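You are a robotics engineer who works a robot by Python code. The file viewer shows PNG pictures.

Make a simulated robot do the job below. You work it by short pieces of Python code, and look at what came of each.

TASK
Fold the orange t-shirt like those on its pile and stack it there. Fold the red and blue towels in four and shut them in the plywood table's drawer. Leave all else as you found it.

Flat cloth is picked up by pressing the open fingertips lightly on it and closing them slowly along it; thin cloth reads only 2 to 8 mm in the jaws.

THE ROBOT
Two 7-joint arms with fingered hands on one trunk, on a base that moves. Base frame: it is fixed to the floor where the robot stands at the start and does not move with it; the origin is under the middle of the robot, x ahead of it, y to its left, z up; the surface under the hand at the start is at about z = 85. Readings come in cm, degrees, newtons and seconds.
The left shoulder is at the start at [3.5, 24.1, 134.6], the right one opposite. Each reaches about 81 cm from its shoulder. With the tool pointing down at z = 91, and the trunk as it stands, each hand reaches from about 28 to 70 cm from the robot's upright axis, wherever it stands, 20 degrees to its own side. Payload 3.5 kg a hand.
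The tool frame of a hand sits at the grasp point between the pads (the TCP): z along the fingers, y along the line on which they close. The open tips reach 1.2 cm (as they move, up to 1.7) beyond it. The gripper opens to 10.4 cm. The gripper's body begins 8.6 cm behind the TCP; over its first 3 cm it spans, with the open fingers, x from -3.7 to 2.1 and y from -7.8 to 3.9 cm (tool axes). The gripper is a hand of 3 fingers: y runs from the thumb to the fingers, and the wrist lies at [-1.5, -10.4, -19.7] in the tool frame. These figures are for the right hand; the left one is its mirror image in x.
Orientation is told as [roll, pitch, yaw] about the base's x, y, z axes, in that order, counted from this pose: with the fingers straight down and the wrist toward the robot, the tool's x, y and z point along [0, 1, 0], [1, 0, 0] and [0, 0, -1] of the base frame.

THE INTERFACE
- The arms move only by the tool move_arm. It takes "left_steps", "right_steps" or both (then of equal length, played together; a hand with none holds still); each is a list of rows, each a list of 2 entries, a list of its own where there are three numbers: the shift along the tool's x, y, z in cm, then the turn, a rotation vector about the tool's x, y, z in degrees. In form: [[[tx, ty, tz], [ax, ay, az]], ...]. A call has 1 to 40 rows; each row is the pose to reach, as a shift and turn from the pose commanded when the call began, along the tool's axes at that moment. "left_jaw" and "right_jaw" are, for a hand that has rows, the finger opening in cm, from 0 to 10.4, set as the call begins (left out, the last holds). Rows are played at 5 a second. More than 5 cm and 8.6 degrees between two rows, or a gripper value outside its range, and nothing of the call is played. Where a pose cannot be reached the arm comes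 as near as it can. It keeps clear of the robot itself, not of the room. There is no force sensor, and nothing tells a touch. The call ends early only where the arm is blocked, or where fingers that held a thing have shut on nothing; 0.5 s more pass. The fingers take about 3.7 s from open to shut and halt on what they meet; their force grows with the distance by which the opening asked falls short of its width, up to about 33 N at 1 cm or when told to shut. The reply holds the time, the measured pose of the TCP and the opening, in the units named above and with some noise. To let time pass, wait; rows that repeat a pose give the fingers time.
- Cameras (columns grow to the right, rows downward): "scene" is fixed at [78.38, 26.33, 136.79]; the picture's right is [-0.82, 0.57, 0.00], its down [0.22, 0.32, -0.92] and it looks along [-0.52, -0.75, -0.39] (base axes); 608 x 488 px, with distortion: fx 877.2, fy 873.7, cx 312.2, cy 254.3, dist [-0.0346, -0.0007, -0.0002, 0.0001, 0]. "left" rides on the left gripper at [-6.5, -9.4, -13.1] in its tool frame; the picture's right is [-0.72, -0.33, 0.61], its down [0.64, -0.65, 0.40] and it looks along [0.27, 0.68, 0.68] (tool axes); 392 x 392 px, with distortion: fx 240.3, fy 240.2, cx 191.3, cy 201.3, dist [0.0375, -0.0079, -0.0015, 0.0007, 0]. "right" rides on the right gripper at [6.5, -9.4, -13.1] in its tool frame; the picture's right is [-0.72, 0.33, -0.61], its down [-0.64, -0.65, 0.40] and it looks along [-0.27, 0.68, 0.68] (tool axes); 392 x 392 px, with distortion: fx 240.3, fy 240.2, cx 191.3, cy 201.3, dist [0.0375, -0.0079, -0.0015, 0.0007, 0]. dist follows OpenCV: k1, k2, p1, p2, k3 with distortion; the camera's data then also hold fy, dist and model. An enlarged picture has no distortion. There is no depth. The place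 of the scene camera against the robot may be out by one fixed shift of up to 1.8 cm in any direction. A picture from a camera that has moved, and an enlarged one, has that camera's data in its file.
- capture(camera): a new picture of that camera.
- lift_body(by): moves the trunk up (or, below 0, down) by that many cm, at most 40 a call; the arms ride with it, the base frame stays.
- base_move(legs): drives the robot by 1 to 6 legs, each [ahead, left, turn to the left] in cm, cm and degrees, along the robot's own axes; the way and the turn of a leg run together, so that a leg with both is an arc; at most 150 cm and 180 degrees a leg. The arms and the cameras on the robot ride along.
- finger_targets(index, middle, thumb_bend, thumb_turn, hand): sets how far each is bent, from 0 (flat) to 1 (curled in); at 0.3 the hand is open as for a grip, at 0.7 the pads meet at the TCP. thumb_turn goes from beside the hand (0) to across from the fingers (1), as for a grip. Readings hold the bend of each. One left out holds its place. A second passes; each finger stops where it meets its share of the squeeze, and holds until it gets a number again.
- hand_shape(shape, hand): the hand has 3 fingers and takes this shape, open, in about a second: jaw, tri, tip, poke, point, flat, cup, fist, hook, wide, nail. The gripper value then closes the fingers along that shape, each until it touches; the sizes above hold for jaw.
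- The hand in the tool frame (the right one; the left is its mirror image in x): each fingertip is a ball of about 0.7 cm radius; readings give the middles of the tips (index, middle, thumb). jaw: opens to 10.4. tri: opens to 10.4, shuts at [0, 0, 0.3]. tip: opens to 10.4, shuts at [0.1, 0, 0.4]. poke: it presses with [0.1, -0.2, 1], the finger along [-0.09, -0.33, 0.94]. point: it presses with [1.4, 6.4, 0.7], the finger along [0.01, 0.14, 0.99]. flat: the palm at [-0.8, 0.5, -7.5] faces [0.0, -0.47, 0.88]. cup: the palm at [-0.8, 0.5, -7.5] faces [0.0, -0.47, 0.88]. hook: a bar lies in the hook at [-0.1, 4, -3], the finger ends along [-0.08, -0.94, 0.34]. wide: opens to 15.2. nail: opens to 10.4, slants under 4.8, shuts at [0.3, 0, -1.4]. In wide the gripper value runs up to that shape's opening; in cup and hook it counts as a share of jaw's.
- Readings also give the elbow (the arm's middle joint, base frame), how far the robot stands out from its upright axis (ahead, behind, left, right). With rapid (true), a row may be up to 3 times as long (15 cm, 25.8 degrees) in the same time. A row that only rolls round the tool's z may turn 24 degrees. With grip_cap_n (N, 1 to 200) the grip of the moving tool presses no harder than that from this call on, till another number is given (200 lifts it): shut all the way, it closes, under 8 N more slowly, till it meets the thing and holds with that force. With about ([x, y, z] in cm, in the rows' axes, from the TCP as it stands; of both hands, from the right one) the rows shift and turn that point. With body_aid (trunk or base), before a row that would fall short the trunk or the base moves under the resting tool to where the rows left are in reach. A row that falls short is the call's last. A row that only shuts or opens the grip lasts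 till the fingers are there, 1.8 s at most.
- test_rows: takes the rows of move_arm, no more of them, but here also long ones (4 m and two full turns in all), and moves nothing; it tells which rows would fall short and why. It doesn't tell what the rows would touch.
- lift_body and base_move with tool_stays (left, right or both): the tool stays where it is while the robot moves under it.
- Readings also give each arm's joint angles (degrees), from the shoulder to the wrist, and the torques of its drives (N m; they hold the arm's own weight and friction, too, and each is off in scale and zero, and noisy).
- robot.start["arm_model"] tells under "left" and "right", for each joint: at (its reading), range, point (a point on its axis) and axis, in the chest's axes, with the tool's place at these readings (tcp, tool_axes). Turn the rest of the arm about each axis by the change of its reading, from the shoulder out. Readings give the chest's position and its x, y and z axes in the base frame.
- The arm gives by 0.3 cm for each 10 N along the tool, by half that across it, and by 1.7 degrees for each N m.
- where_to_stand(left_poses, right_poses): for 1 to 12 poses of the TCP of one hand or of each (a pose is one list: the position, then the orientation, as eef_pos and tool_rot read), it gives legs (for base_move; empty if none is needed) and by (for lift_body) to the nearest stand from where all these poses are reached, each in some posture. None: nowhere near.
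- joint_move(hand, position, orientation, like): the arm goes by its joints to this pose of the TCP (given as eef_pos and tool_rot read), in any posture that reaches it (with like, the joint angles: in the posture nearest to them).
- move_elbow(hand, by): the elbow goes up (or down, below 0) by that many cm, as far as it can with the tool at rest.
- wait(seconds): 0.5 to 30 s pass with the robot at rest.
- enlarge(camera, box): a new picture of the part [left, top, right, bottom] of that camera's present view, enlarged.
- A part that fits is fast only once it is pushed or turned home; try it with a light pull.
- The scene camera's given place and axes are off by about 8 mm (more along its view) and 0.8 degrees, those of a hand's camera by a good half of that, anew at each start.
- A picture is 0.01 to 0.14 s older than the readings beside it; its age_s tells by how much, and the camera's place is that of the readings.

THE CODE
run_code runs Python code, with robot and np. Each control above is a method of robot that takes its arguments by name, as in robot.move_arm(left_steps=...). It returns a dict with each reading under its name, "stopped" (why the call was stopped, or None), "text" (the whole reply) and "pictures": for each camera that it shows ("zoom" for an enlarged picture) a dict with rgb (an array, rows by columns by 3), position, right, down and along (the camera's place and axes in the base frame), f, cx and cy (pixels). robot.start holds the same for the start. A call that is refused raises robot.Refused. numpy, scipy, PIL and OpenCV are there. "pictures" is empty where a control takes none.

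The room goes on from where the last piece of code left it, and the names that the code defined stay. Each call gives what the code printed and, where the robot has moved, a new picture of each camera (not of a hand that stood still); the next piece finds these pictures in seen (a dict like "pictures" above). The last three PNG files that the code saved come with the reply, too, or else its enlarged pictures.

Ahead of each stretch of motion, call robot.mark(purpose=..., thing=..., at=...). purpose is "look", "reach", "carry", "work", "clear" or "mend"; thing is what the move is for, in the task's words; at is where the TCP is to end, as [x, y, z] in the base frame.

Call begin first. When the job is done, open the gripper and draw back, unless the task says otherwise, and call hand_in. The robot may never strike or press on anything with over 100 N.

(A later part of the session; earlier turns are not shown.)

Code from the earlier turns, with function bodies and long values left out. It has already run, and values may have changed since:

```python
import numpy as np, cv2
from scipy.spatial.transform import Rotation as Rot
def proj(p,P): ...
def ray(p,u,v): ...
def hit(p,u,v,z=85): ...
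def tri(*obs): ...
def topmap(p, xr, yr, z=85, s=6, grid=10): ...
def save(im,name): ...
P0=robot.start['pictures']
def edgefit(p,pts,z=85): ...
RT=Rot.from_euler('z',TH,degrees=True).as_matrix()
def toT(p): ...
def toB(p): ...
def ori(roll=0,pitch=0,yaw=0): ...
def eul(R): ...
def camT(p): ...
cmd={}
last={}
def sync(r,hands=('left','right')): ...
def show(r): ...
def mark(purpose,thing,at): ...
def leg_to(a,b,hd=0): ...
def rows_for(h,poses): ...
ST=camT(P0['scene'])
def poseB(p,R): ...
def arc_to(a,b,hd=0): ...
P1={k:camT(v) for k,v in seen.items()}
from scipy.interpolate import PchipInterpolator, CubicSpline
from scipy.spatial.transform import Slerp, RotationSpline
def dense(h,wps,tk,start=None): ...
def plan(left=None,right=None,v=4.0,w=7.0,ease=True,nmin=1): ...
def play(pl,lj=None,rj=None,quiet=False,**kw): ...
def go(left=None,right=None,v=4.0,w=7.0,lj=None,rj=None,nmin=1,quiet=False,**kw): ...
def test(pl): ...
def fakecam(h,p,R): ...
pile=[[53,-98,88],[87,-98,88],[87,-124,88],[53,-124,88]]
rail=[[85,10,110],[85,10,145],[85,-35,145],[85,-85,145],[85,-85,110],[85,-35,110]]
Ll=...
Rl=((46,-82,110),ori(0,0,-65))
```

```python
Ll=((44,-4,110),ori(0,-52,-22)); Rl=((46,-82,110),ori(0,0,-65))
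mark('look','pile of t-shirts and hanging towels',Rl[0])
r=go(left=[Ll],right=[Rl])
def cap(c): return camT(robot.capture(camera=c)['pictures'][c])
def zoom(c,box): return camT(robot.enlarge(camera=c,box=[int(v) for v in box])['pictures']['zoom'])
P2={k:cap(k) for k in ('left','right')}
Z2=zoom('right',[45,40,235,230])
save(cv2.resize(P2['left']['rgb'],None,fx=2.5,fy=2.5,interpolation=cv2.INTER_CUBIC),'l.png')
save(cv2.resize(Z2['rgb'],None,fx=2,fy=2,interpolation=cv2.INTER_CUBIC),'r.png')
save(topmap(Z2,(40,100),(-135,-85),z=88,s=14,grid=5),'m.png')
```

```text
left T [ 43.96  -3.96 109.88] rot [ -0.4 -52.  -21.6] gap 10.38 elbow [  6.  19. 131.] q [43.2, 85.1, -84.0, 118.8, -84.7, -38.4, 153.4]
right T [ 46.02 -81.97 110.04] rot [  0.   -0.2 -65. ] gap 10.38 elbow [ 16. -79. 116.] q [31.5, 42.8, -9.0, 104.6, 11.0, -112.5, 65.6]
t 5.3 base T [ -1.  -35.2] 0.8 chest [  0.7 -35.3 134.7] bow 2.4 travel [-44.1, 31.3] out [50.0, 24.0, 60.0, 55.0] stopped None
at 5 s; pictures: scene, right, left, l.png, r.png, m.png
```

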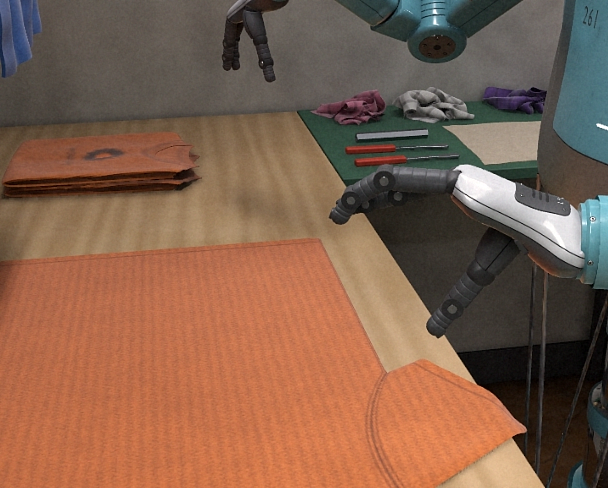

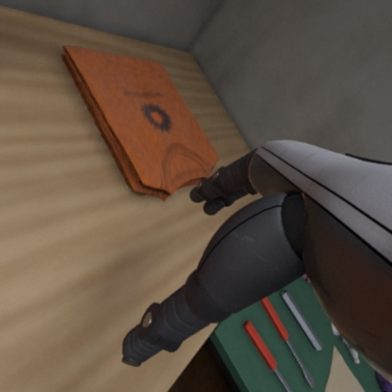

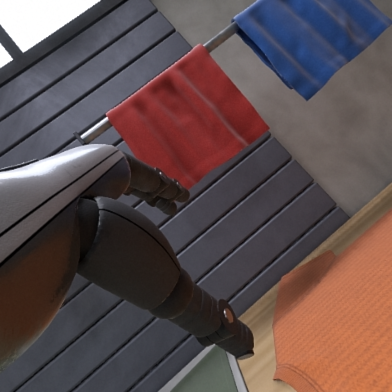

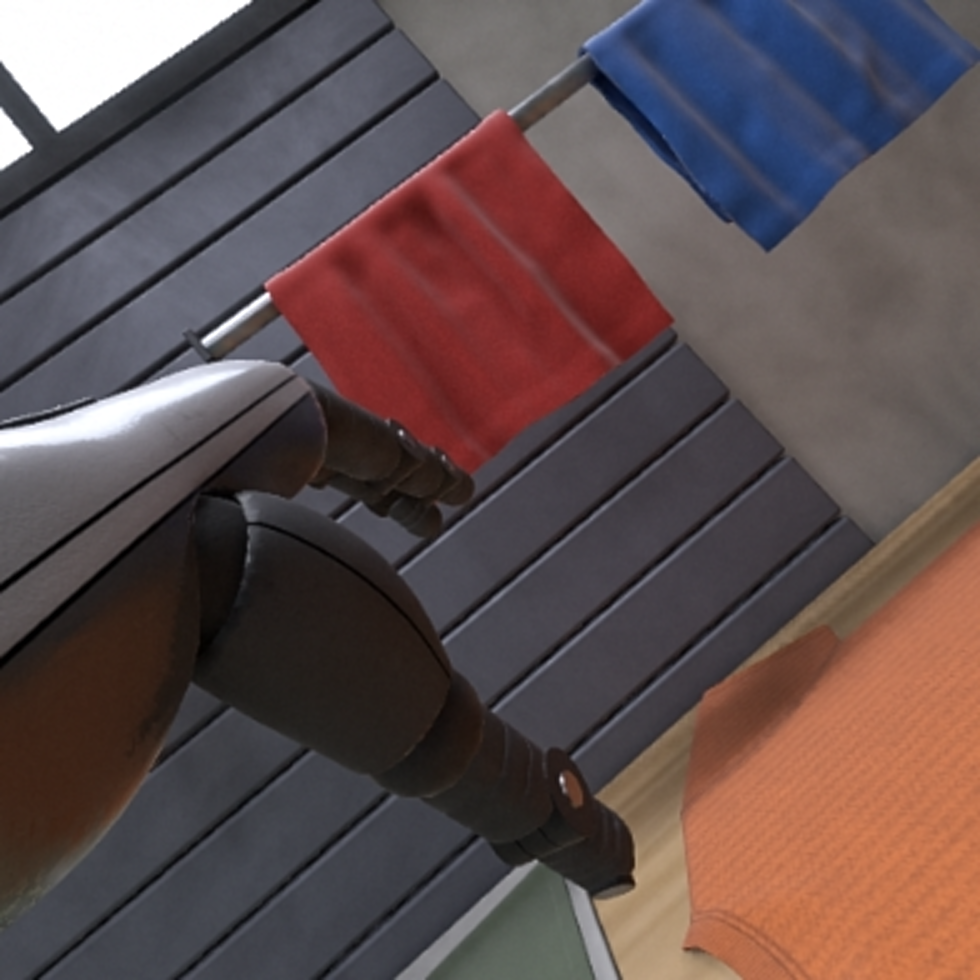

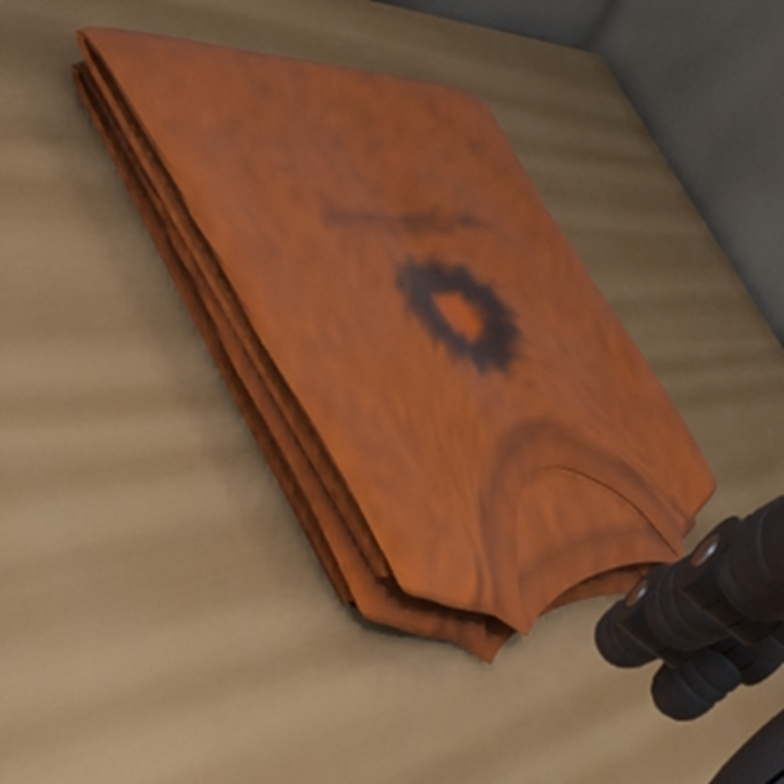

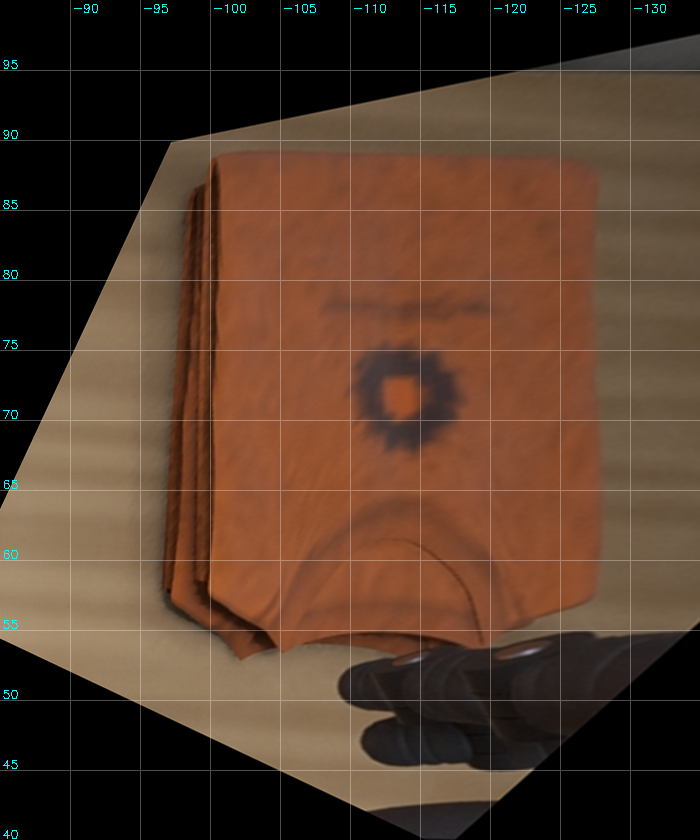

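```python
print('red RB',tri((P2['left'],269,129.5),(P1['left'],96.5,105)))
print('blue LB',tri((P2['left'],307,100),(P1['left'],148,42)))
def hita(p,u,v,a):
    o,d=ray(p,u,v); return o+d*(a-o[0])/d[0]
for a in (80,83,86):
    print(a,[hita(P2['left'],*q,a).round(1).tolist() for q in [(106,113),(201,44),(233,19),(82,138),(391,25)]])
print('hem near',tri((ST,320,238.5),(P1['right'],134,237)))
print('hem far',tri((P1['left'],324,59),(P1['right'],221,108)))
print('collar near tip',tri((P1['left'],145,354),(camT(P0['right']),108,130)))
print('pile corner',tri((ST,3,182),(Z2,40,15)),tri((ST,199,157),(Z2,263,316)),tri((ST,194,146),(Z2,341,277)))
print('sleeve tips',[hit(ST,*q).round(1) for q in [(526,431),(422,360),(387,372),(440,488)]])
save(topmap(camT(P0['right']),(15,105),(-70,20),s=8,grid=5),'m_right.png')
save(topmap(P2['left'],(50,105),(-70,20),s=8,grid=5),'m_left.png')
```

```text
red RB (array([ 76.13263246, -32.55880801, 118.28349707]), [0.06, 0.06])
blue LB (array([ 76.6681118 , -44.05938408, 118.15944144]), [0.12, 0.12])
80 [[80.0, -7.5, 146.4], [80.0, -36.6, 146.3], [80.0, -47.2, 146.6], [80.0, 0.6, 144.8], [80.0, -75.9, 120.3]]
83 [[83.0, -7.6, 148.4], [83.0, -38.4, 148.3], [83.0, -49.6, 148.6], [83.0, 0.8, 146.7], [83.0, -79.9, 120.8]]
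86 [[86.0, -7.8, 150.4], [86.0, -40.2, 150.3], [86.0, -52.0, 150.6], [86.0, 1.1, 148.6], [86.0, -83.9, 121.4]]
hem near (array([ 36.35252689, -69.91543969,  84.77636617]), [0.49, 0.49])
hem far (array([ 88.43813185, -71.1846027 ,  83.24786545]), [0.52, 0.52])
collar near tip (array([54.9685288 ,  0.44141963, 84.055748  ]), [0.02, 0.02])
pile corner (array([  88.21771571, -100.13155588,   87.68174911]), [0.59, 0.59]) (array([  52.96261886, -104.40414033,   88.69988865]), [0.43, 0.43]) (array([  53.38882393, -122.15370238,   86.02859453]), [0.87, 0.87])
sleeve tips [array([ 25.5, -13.4,  85. ]), array([ 31.7, -29.3,  85. ]), array([ 36.4, -27.4,  85. ]), array([37. , -6.3, 85. ])]
at 5 s; pictures: m_right.png, m_left.png
```

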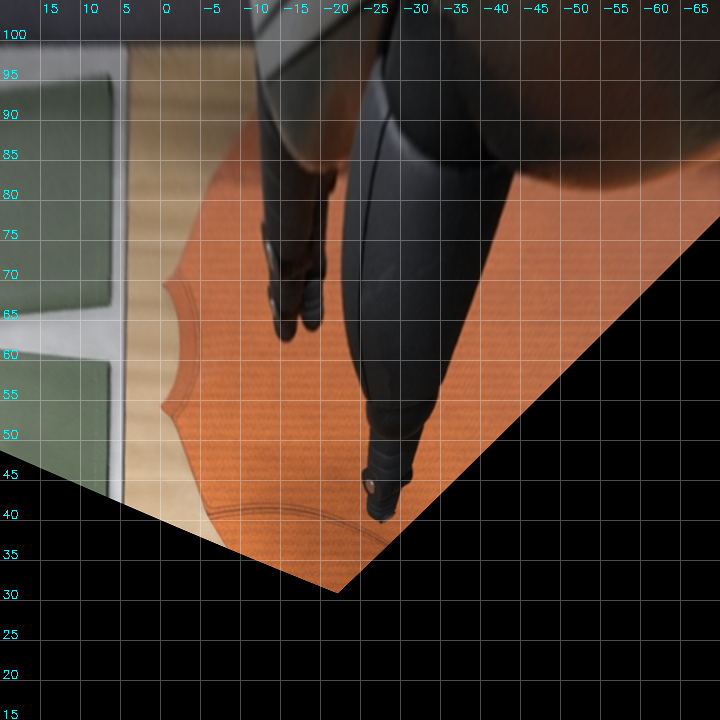

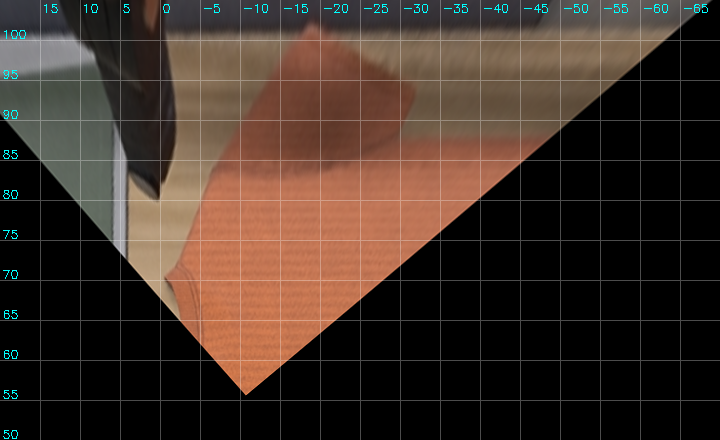

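```python
pl=plan(left=[((31,-18,91),ori(0,0,0))],right=[((40,-67,91),ori(0,0,0))])
print(test(pl))
def hitb(p,u,v,b):
    o,d=ray(p,u,v); return o+d*(b-o[1])/d[1]
print([hitb(ST,*q,-35).round(1) for q in [(540,175),(553,100),(530,400),(588,400),(590,225)]])
z=zoom('scene',[440,150,608,488])
```

```text
every row is in reach
left fingertips at the last pose, as now bent (base frame): [[25.9, -32.1, 90.7], [26.7, -30.5, 90.6], [15.5, -26.7, 90.8]]
right fingertips at the last pose, as now bent (base frame): [[14.5, -79.3, 90.7], [13.8, -80.9, 90.6], [3.5, -75.1, 90.8]]
[array([ 16.6, -35. , 105. ]), array([ 15.9, -35. , 113.9]), array([ 14.5, -35. ,  73.8]), array([  6.2, -35. ,  72.8]), array([  9.3, -35. ,  98.2])]
at 5 s; pictures: scene, 027_zoom.png
```

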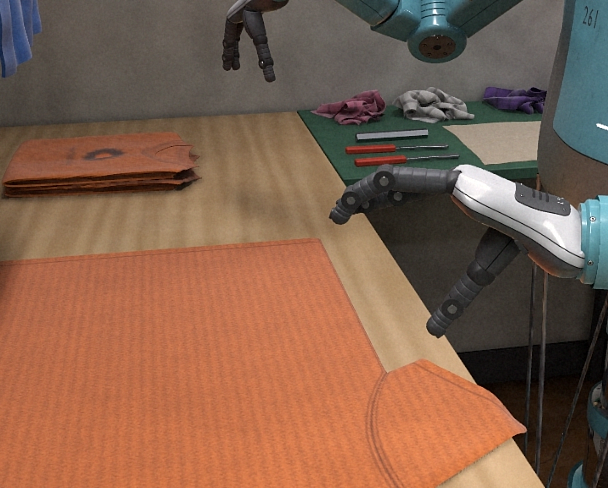

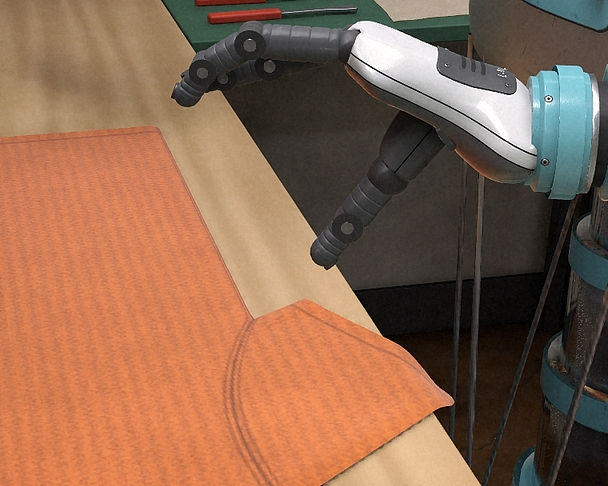

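```python
mark('reach','orange t-shirt',[31,-18,89.5])
r=go(left=[((31,-18,89.5),ori(0,0,0))],right=[((40,-67,89.5),ori(0,0,0))],lj=4,rj=4)
print(r['left_fingertips'],r['right_fingertips'],r['left_joint torques'],r['right_joint torques'])
P3={k:cap(k) for k in ('left','right')}
save(topmap(P3['left'],(15,65),(-45,5),s=14,grid=5),'m_left.png')
save(topmap(P3['right'],(20,70),(-85,-35),s=14,grid=5),'m_right.png')
```

```text
left T [ 30.94 -18.    89.49] rot [-0.1  0.   0.1] gap 3.94 elbow [ 16.  10. 118.] q [43.6, 49.1, -96.6, 125.9, -0.9, -76.3, 94.2]
right T [ 39.99 -66.98  89.54] rot [-0.2 -0.1 -0.2] gap 3.84 elbow [  5. -81. 113.] q [-0.8, 46.5, -21.2, 110.6, 19.3, -55.7, 37.2]
t 8.1 base T [ -1.  -35.2] 0.8 chest [  0.7 -35.3 134.6] bow 2.4 travel [-44.1, 31.3] out [47.0, 24.0, 51.0, 53.0] stopped None
[[-0.61, 2.72, 0.45], [1.05, 2.67, 0.4], [0.03, -2.76, 0.34]] [[0.54, 2.62, 0.43], [-1.17, 2.75, 0.44], [0.01, -2.85, 0.37]] [7.55, 5.09, 3.56, 6.48, -0.7, -0.04, -0.02] [5.18, 6.03, 4.27, 3.78, -0.15, 0.41, 0.1]
at 8 s; pictures: scene, right, left, m_left.png, m_right.png
```

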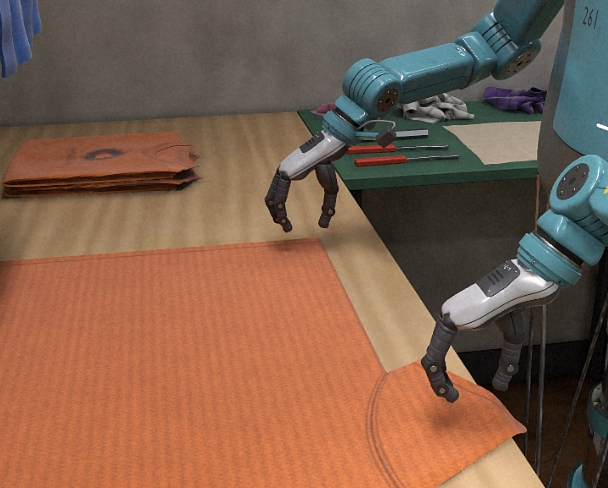

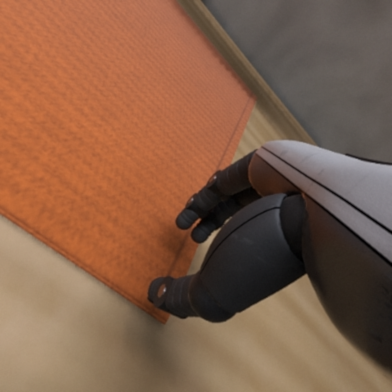

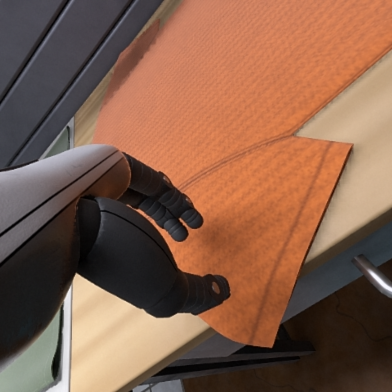

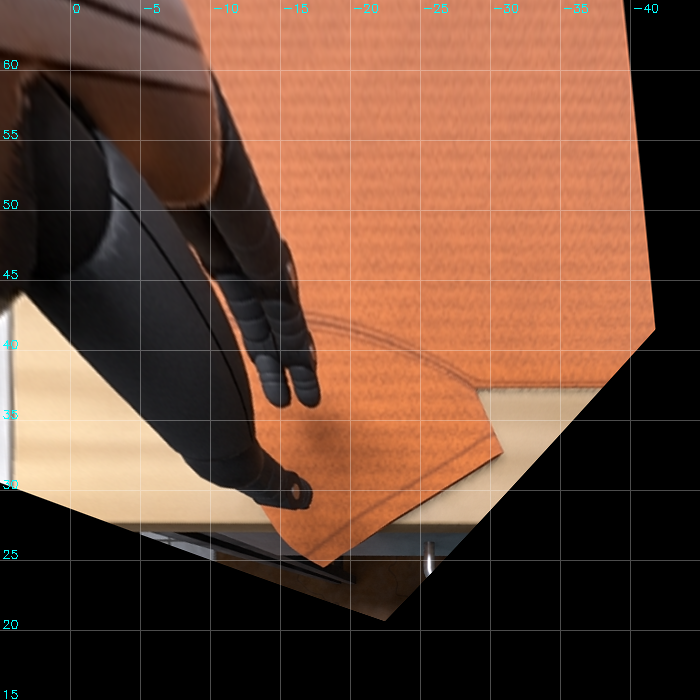

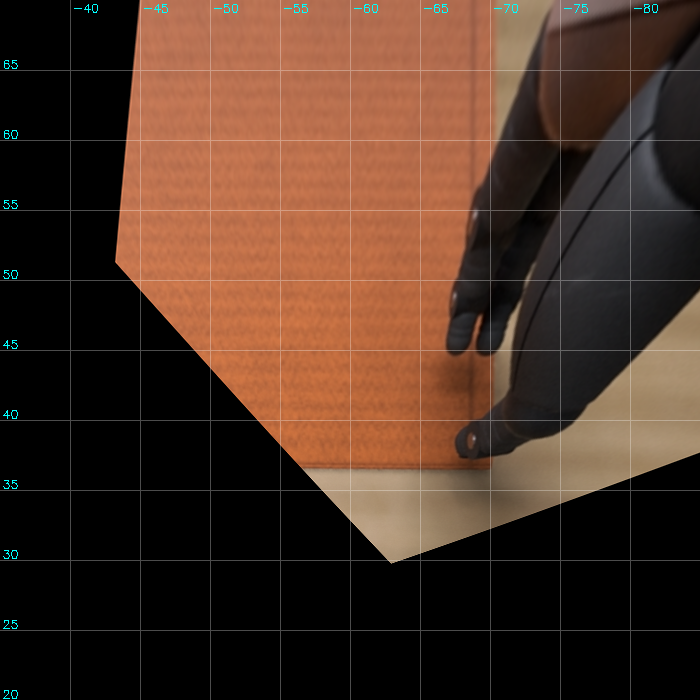

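```python
print('hem near RR',tri((P1['right'],134,237),(P3['right'],166,323.5)))
print('hem far RR',tri((P1['right'],221,108),(P3['right'],255,100)))
print('armpit',tri((ST,387,372),(P3['left'],295,135)),tri((camT(P0['right']),106,392),(P3['left'],295,135)))
print('cuff',tri((ST,422,360),(P3['left'],353,144)))
print('tip',tri((ST,526,431),(P3['left'],273,347)))
for h in ('left','right'):
    z=zoom(h,[130,170,260,330] if h=='right' else [130,170,260,330])
    p,R=toT(last[h+'_eef_pos']),RT.T@ori(*last[h+'_tool_rot'])
    im=np.ascontiguousarray(z['rgb']).copy()
    for t in last[h+'_fingertips']:
        X=p+R@np.array(t); uv=proj(z,X); rad=0.7*z['f']/np.linalg.norm(X-z['position'])
        cv2.circle(im,tuple(int(round(v)) for v in uv),int(rad),(0,255,0),1)
    save(cv2.resize(im,None,fx=2,fy=2),h+'_tips.png')
```

```text
hem near RR (array([ 36.5662134 , -70.02919061,  85.26085974]), [0.03, 0.03])
hem far RR (array([ 83.43973774, -70.25991351,  85.17496741]), [0.11, 0.11])
armpit (array([ 36.46700247, -28.69926565,  84.78010741]), [0.63, 0.63]) (array([ 37.15177564, -28.9668268 ,  84.67292259]), [0.2, 0.2])
cuff (array([ 31.91460387, -30.31426495,  85.05563414]), [0.76, 0.76])
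tip (array([ 24.33927326, -16.99565869,  82.51412771]), [0.6, 0.6])
at 8 s; pictures: left_tips.png, right_tips.png
```

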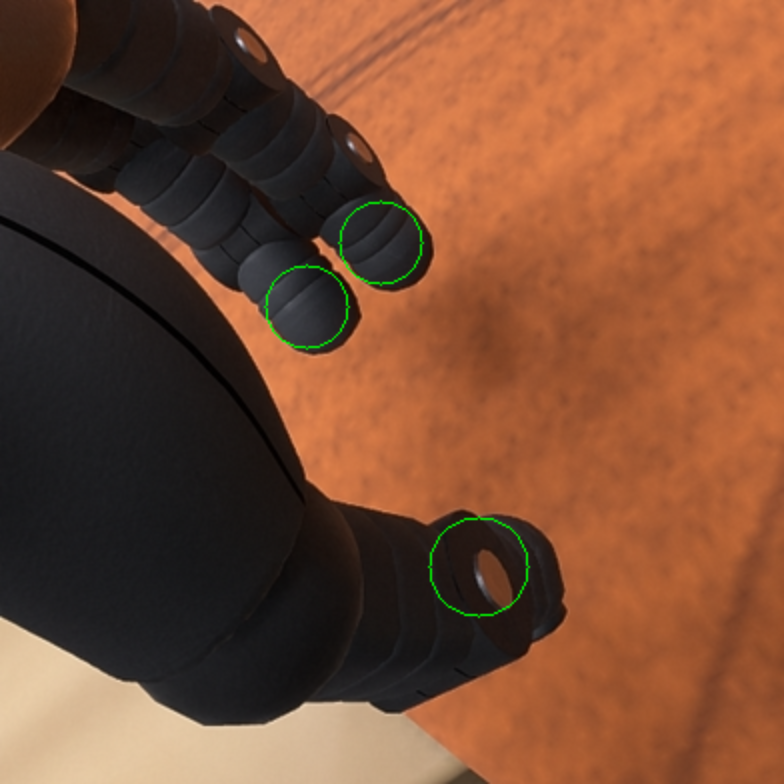

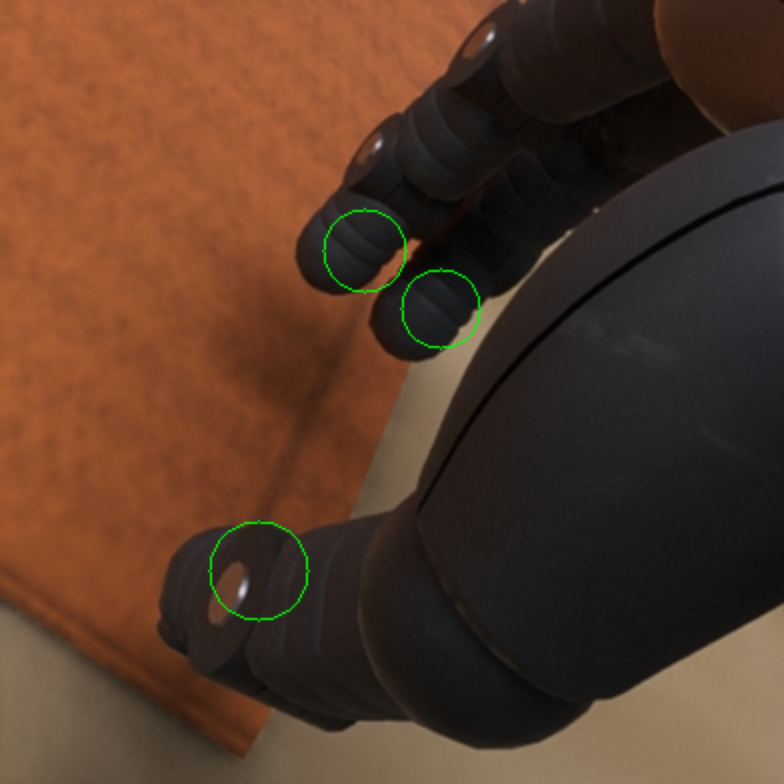

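```python
AM=robot.start['arm_model']
def fk(h,q):
    m=AM[h]; dq=np.radians(np.array(q)-np.array(m['at']))
    Rr=np.eye(3); t=np.zeros(3); ax=[]; pt=[]
    for i in range(7):
        a=Rr@np.array(m['axis'][i]); p=Rr@np.array(m['point'][i])+t; ax.append(a); pt.append(p)
        Q=Rot.from_rotvec(a/np.linalg.norm(a)*dq[i]).as_matrix(); Rr=Q@Rr; t=Q@(t-p)+p
    return Rr@np.array(m['tcp'])+t,Rr@np.array(m['tool_axes']).T,np.array(ax),np.array(pt)
def force(h,r,ref):
    p,R,ax,pt=fk(h,r[h+'_joint angles']); J=np.cross(ax,(p-pt)/100)
    dt=np.array(r[h+'_joint torques'])-np.array(ref[h+'_joint torques'])
    F=np.linalg.lstsq(J,-dt,rcond=None)[0]
    return toT(np.array(r['chest axes']).T@F).round(1),dt.round(2)
ref=dict(last)
mark('reach','orange t-shirt',[31.5,-18,86.2])
r=go(left=[((31.5,-18,86.2),None)],right=[((40.2,-67.2,86.2),None)],v=1.2)
for h in ('left','right'): print(force(h,r,ref),r[h+'_fingertips'],r[h+'_bend'])
```

```text
left T [ 31.53 -18.01  86.32] rot [-0.1 -0.1  0.1] gap 3.94 elbow [ 16.   9. 117.] q [42.1, 46.8, -97.9, 118.8, -3.5, -71.7, 96.2]
right T [ 40.22 -67.16  86.32] rot [-0.2 -0.2 -0.3] gap 3.84 elbow [  5. -79. 112.] q [-0.5, 43.6, -22.9, 104.0, 17.2, -50.6, 35.9]
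t 9.3 base T [ -1.  -35.2] 0.8 chest [  0.6 -35.3 134.7] bow 2.4 travel [-44.1, 31.3] out [47.0, 24.0, 50.0, 52.0] stopped None
(array([-1.4,  1.1,  6.5]), array([-1.36, -0.21, -0.9 , -1.23,  0.19,  0.13, -0.09])) [[-0.61, 2.72, 0.45], [1.05, 2.67, 0.4], [-0.03, -2.85, 0.28]] [0.55, 0.55, 0.55, 1.0]
(array([-2.1, -1. ,  3.7]), array([-0.42, -0.95, -0.52, -0.47, -0.12, -0.03, -0.04])) [[0.54, 2.62, 0.43], [-1.17, 2.75, 0.44], [0.01, -2.85, 0.37]] [0.54, 0.55, 0.55, 1.0]
at 9 s; pictures: scene, right, left
```

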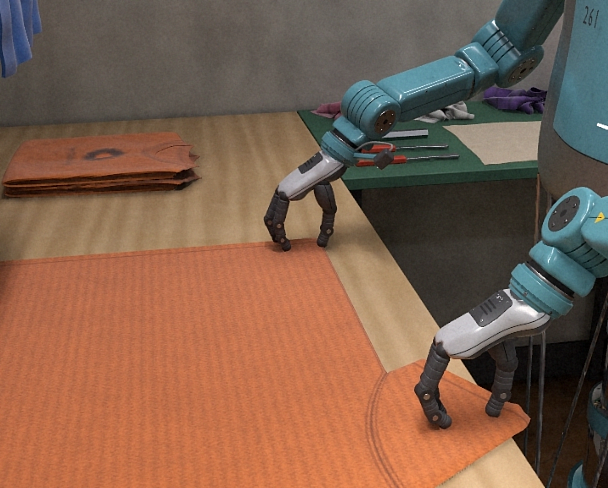

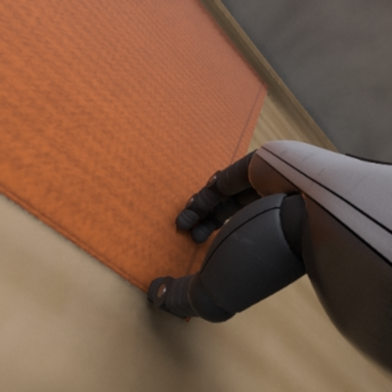

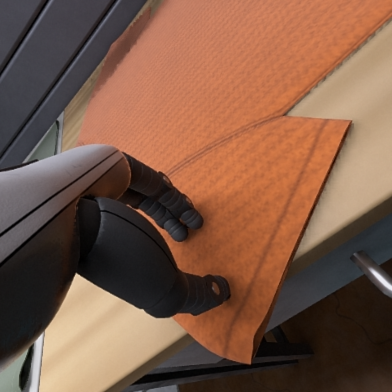

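```python
def grip(lj=None,rj=None,n=1,**kw):
    pl={h:[cmd[h]]*n for h,j in (('left',lj),('right',rj)) if j is not None}
    return play(pl,lj,rj,**kw)
mark('work','orange t-shirt',[31.5,-18,86.2])
r=grip(0,0)
for h in ('left','right'): print(force(h,r,ref),r[h+'_fingertips'],r[h+'_bend'])
z=zoom('scene',[250,170,550,450]);z=zoom('left',[130,150,330,370]);z=zoom('right',[80,150,280,370])
```

```text
left T [ 31.54 -18.04  86.34] rot [-0.2 -0.2  0. ] gap 0.0 elbow [ 16.   9. 117.] q [42.1, 46.8, -97.9, 118.9, -3.5, -71.7, 96.2]
right T [ 40.22 -67.14  86.36] rot [-0.2 -0.2 -0.3] gap 0.0 elbow [  5. -79. 112.] q [-0.5, 43.6, -22.9, 104.1, 17.2, -50.6, 36.0]
t 11.9 base T [ -1.  -35.2] 0.8 chest [  0.6 -35.3 134.7] bow 2.4 travel [-44.1, 31.3] out [45.0, 24.0, 51.0, 52.0] stopped None
(array([-0.9,  1. ,  6.3]), array([-1.51, -0.25, -0.95, -1.17,  0.47, -0.06, -0.07])) [[-0.6, 0.48, 0.53], [0.98, 0.32, 0.41], [0.0, -0.71, 0.32]] [0.69, 0.71, 0.7, 1.0]
(array([-0.7, -0.3,  4.7]), array([-1.45, -0.53, -1.14, -1.19,  0.02, -0.33, -0.09])) [[0.68, 0.5, 0.49], [-1.06, 0.49, 0.43], [-0.04, -1.05, 0.39]] [0.68, 0.7, 0.7, 1.0]
at 12 s; pictures: scene, right, left, 038_zoom.png, 039_zoom.png, 040_zoom.png
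```

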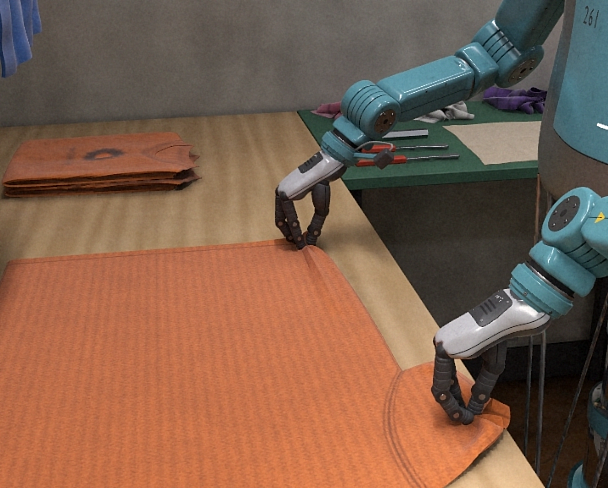

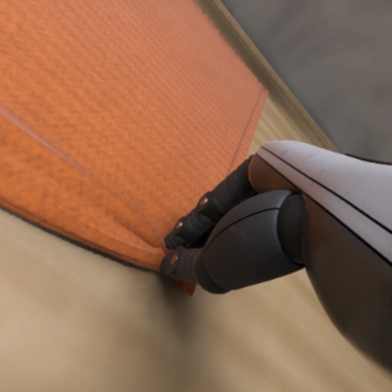

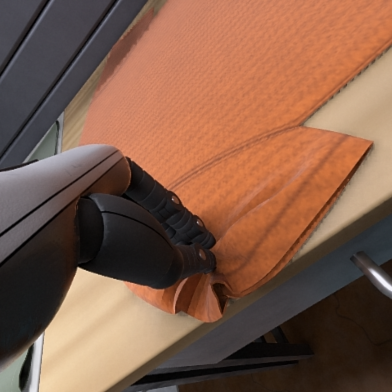

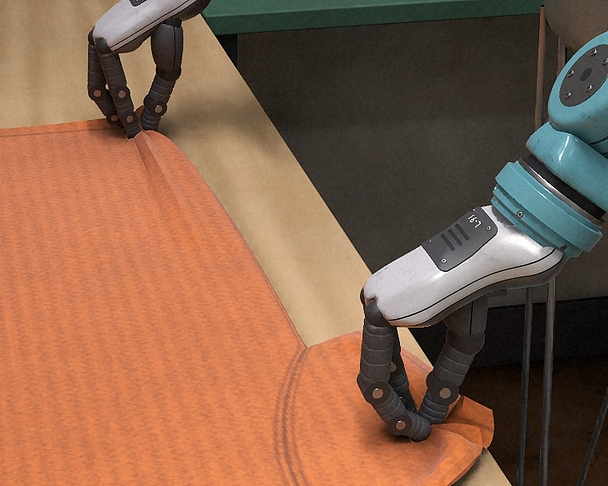

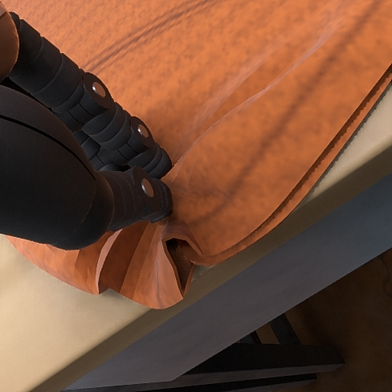

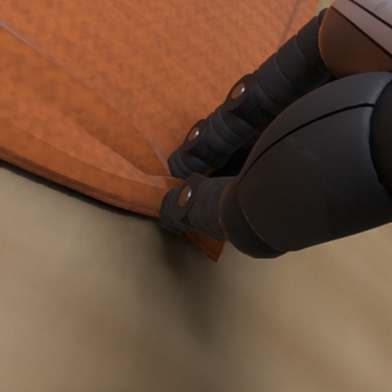

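```python
mark('work','orange t-shirt',[29.5,-18,89.5])
r=go(left=[((29.5,-18,89.5),None)],right=[((38.2,-67.2,89.5),None)],v=1.2)
z=zoom('scene',[250,170,580,450]);z=zoom('left',[130,150,330,370]);z=zoom('right',[80,150,280,370])
```

```text
left T [ 29.46 -17.98  89.5 ] rot [-0.1 -0.1 -0. ] gap 0.0 elbow [ 16.  10. 118.] q [41.8, 49.8, -97.2, 127.8, -3.4, -77.7, 95.0]
right T [ 38.25 -67.16  89.52] rot [-0.2 -0.1 -0.3] gap 0.0 elbow [  3. -81. 113.] q [-5.1, 47.7, -19.5, 113.5, 18.1, -55.1, 38.7]
t 13.5 base T [ -1.  -35.2] 0.8 chest [  0.7 -35.3 134.7] bow 2.4 travel [-44.1, 31.3] out [43.0, 24.0, 52.0, 53.0] stopped None
at 14 s; pictures: scene, right, left, 043_zoom.png, 044_zoom.png, 045_zoom.png
```

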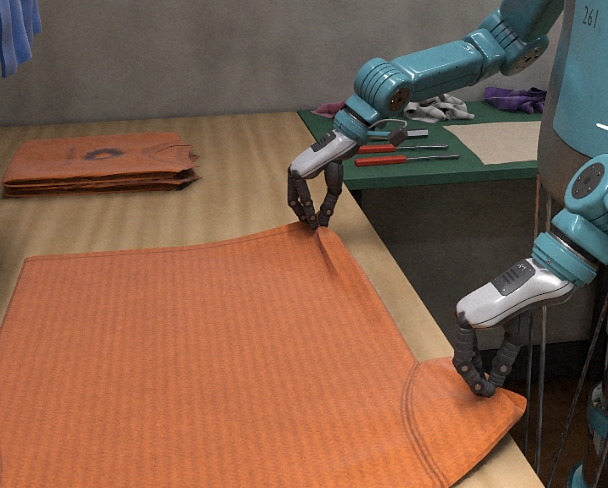

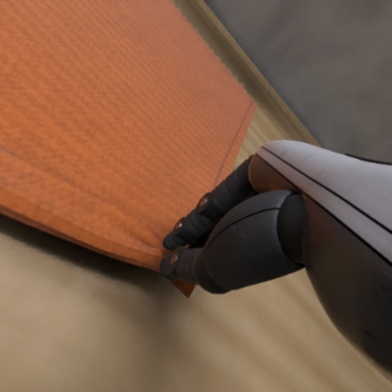

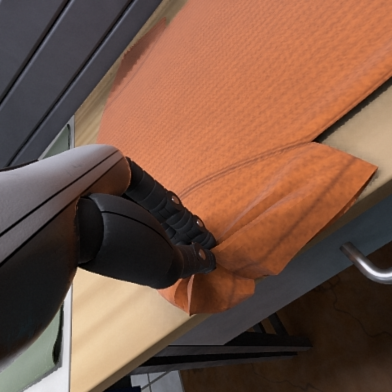

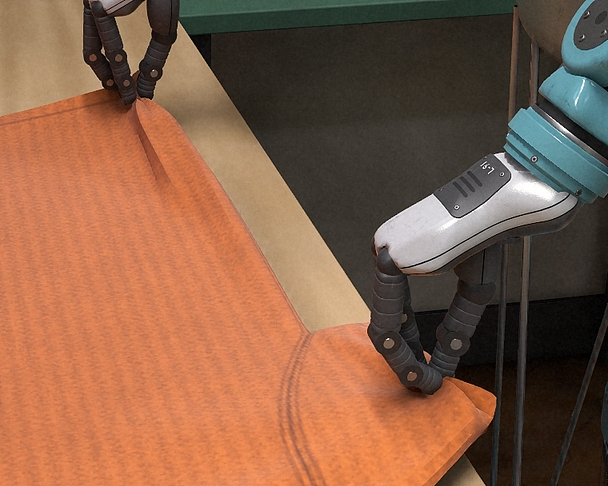

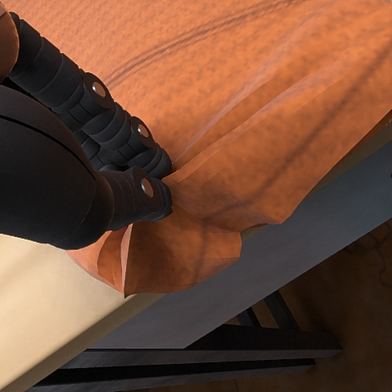

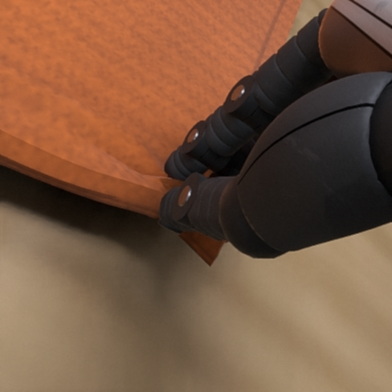

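```python
S4=cap('scene'); P4={k:cap(k) for k in ('left','right')}
print(hit(S4,25,257,85.2),hit(P4['right'],257,103,85.2))
mark('work','orange t-shirt',[16.5,-18,89.5])
r=robot.base_move(legs=[arc_to(-14,-35.2,0.8)]); sync(r); show(r)
S5=cap('scene'); P5={k:cap(k) for k in ('left','right')}
save(topmap(S5,(10,95),(-85,10),z=85.2,s=9,grid=5),'m_scene.png')
save(topmap(P5['left'],(10,95),(-85,10),z=85.2,s=9,grid=5),'m_left.png')
save(topmap(P5['right'],(10,95),(-85,10),z=85.2,s=9,grid=5),'m_right.png')
```

```text
[ 80.85796963 -68.92911111  85.2       ] [ 81.50544417 -71.12423045  85.2       ]
left T [ 16.39 -17.98  89.45] rot [-0.1  0.   0.1] gap 0.0 elbow [  3.  10. 118.] q [41.8, 49.7, -97.2, 127.8, -3.4, -77.7, 95.0]
right T [ 25.14 -67.18  89.54] rot [-0.2 -0.1 -0.3] gap 0.0 elbow [-10. -81. 113.] q [-5.2, 47.8, -19.4, 113.6, 18.1, -55.1, 38.8]
t 15.6 base T [-13.7 -35.1] 0.4 chest [-12.4 -35.3 134.7] bow 2.5 travel [-44.1, 31.3] out [43.0, 24.0, 52.0, 54.0] stopped None
at 16 s; pictures: scene, right, left, m_scene.png, m_left.png, m_right.png
```

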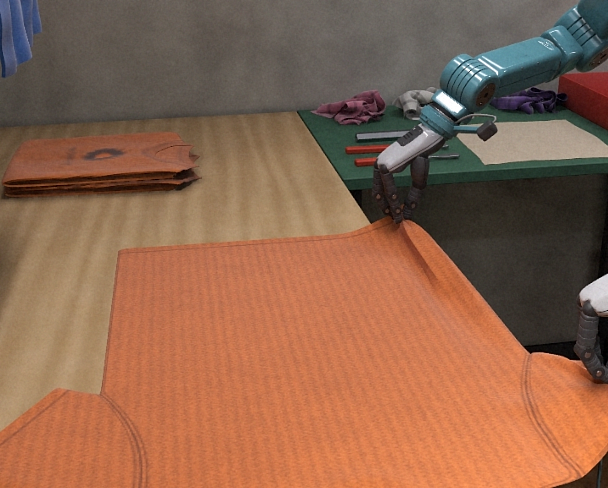

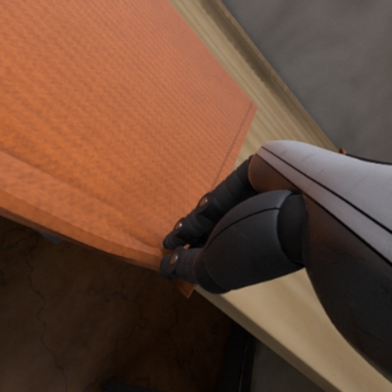

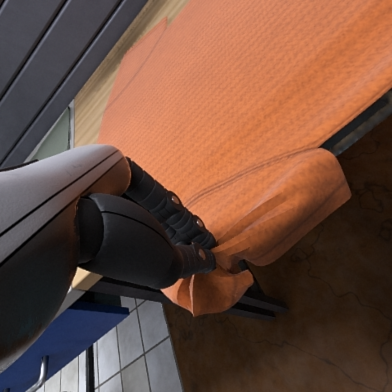

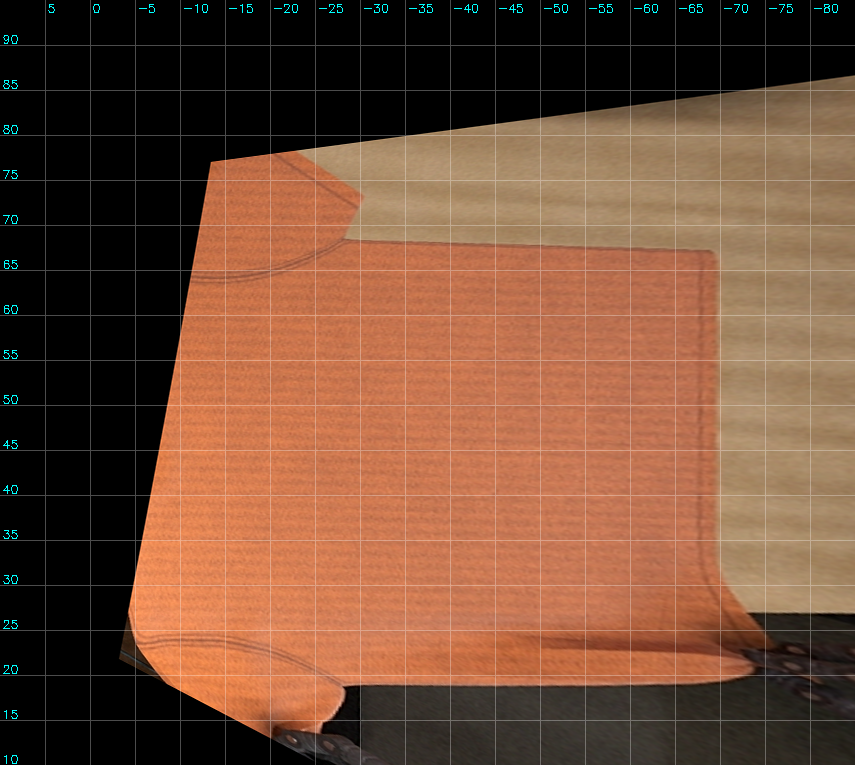

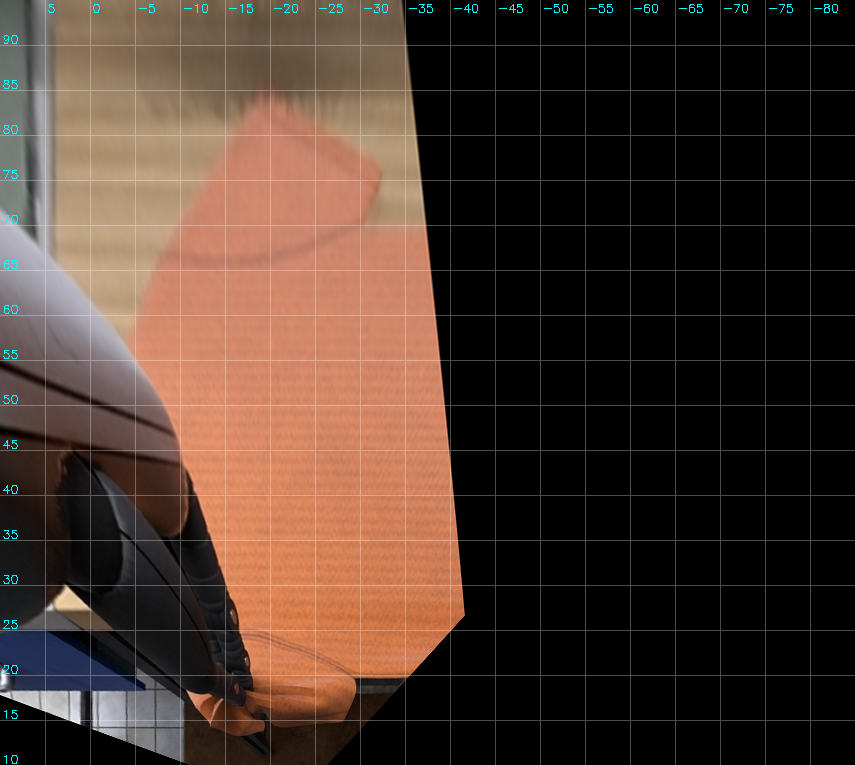

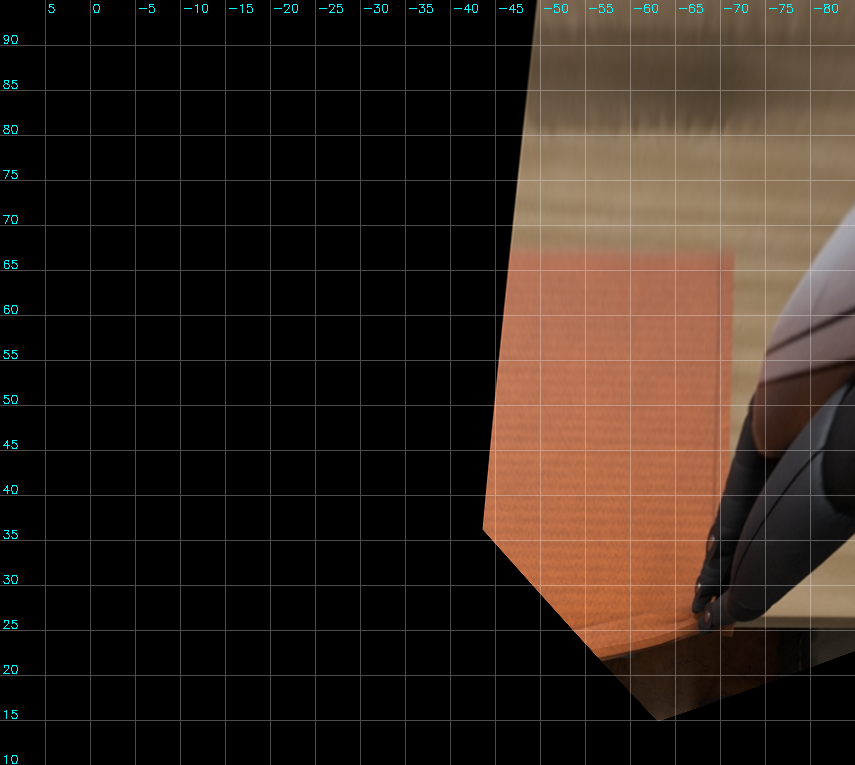

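```python
Lw=[((19.8,-18,95.0),ori(0,0,0)),((25,-18,98.4),ori(0,4,0)),((31,-18,98.9),ori(0,9,0)),((37.5,-18,95.8),ori(0,15,0)),((42.6,-18,88.2),ori(0,20,0))]
Rw=[((26.2,-67.2,91.0),ori(0,4,0)),((28,-67.2,92.2),ori(0,10,0)),((30.5,-67.2,92.4),ori(0,17,0)),((32.8,-67.2,91),ori(0,24,0)),((34,-67.2,88.0),ori(0,30,0))]
pl=plan(left=Lw,right=Rw,v=2.5)
print(len(pl['left']),test(pl))
```

```text
16 every row is in reach
left fingertips at the last pose, as now bent (base frame): [[31.4, -34.7, 87.6], [31.9, -33.1, 87.9], [30.7, -33.6, 88.2]]
right fingertips at the last pose, as now bent (base frame): [[3.6, -74.7, 87.4], [2.9, -76.4, 87.5], [2.3, -74.8, 88.2]]
at 16 s; pictures: scene
```

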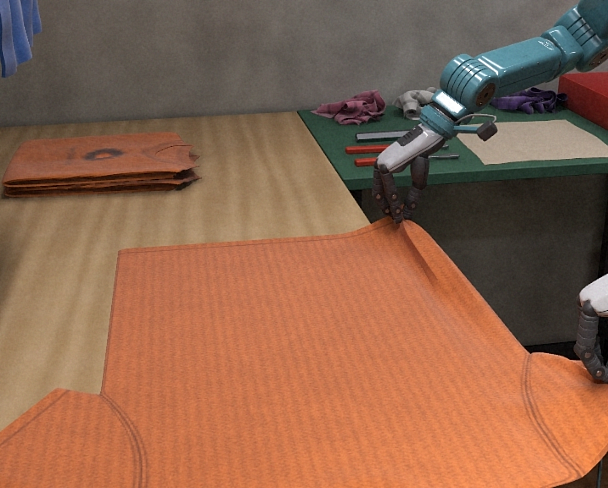

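```python
mark('work','orange t-shirt',Lw[-1][0])
r=play(pl)
S6=cap('scene')
save(topmap(S6,(10,95),(-85,10),z=85.5,s=9,grid=5),'m_scene.png')
z=zoom('scene',[250,170,608,488]);save(z['rgb'],'z.png')
```

```text
left T [ 42.55 -18.03  88.22] rot [-0.1 19.9 -0.2] gap 0.0 elbow [ 16.  -6. 120.] q [63.1, 14.9, -80.3, 43.9, 58.7, -56.4, 33.8]
right T [ 33.9  -67.21  88.02] rot [-0.3 29.7 -0.2] gap 0.0 elbow [  7. -73. 114.] q [37.7, 30.7, -33.4, 65.9, 39.9, -79.7, 13.8]
t 19.6 base T [-13.8 -35.1] 0.4 chest [-12.5 -35.3 134.6] bow 2.4 travel [-44.1, 31.3] out [64.0, 24.0, 36.0, 45.0] stopped None
at 20 s; pictures: scene, right, left, m_scene.png, z.png
```

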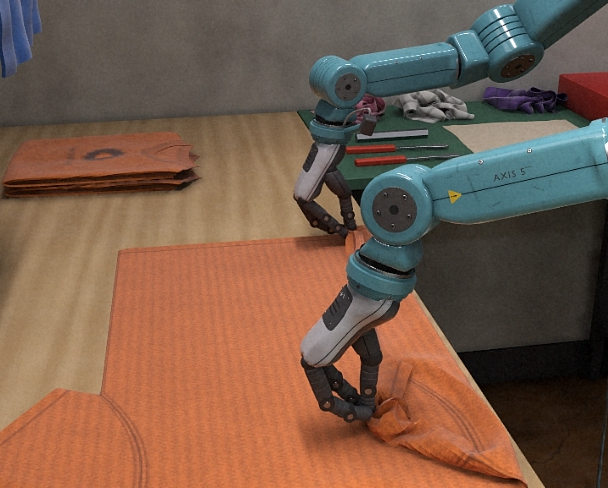

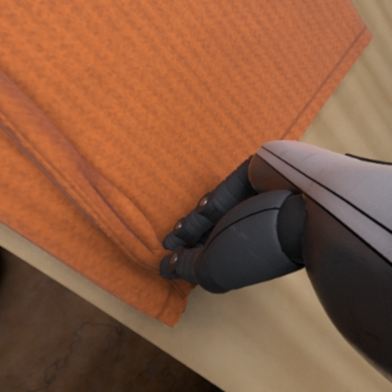

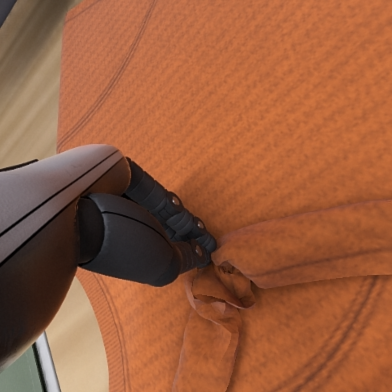

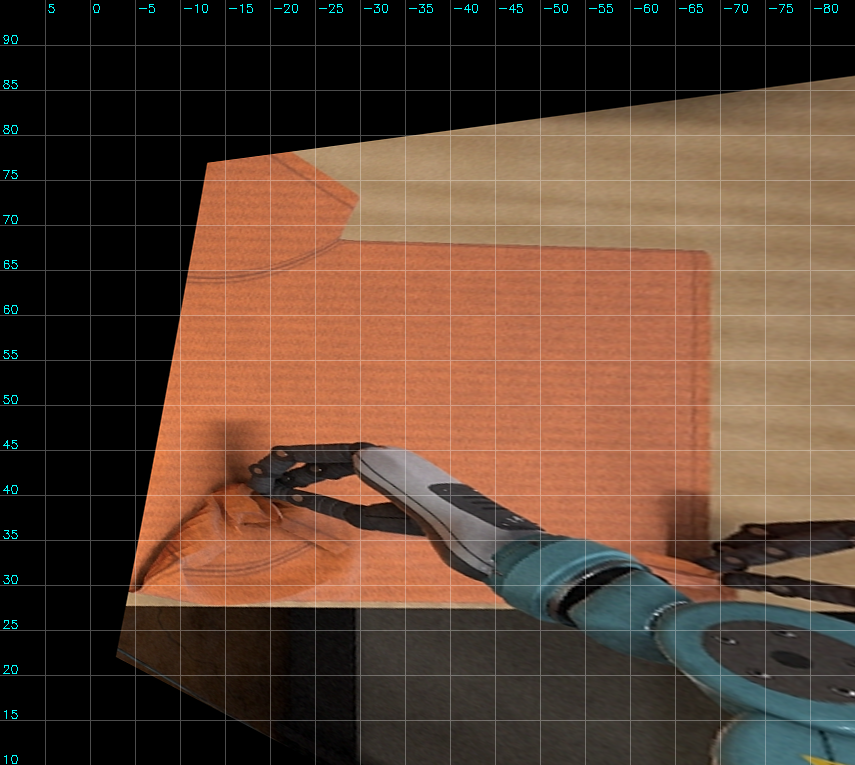

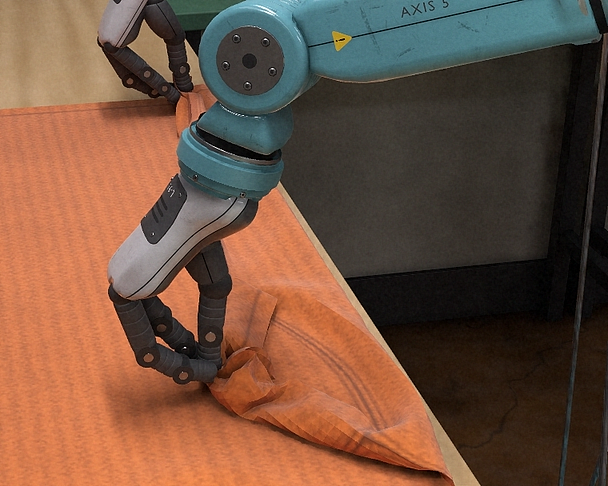

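```python
for c in (ST,S4,S5,S6): print(c['position'].round(2),c['along'].round(4))
P6={k:cap(k) for k in ('left','right')}
save(topmap(P6['left'],(20,80),(-50,10),z=85.8,s=12,grid=5),'m_left.png')
save(topmap(P6['right'],(20,80),(-85,-35),z=85.8,s=12,grid=5),'m_right.png')
z=zoom('right',[0,90,270,360]);save(cv2.resize(z['rgb'],None,fx=2,fy=2),'z.png')
```

```text
[ 60.6   56.25 136.79] [-0.1676 -0.9038 -0.3938]
[ 60.6   56.25 136.79] [-0.1676 -0.9038 -0.3938]
[ 60.6   56.25 136.79] [-0.1676 -0.9038 -0.3938]
[ 60.6   56.25 136.79] [-0.1676 -0.9038 -0.3938]
at 20 s; pictures: m_left.png, m_right.png, z.png
```

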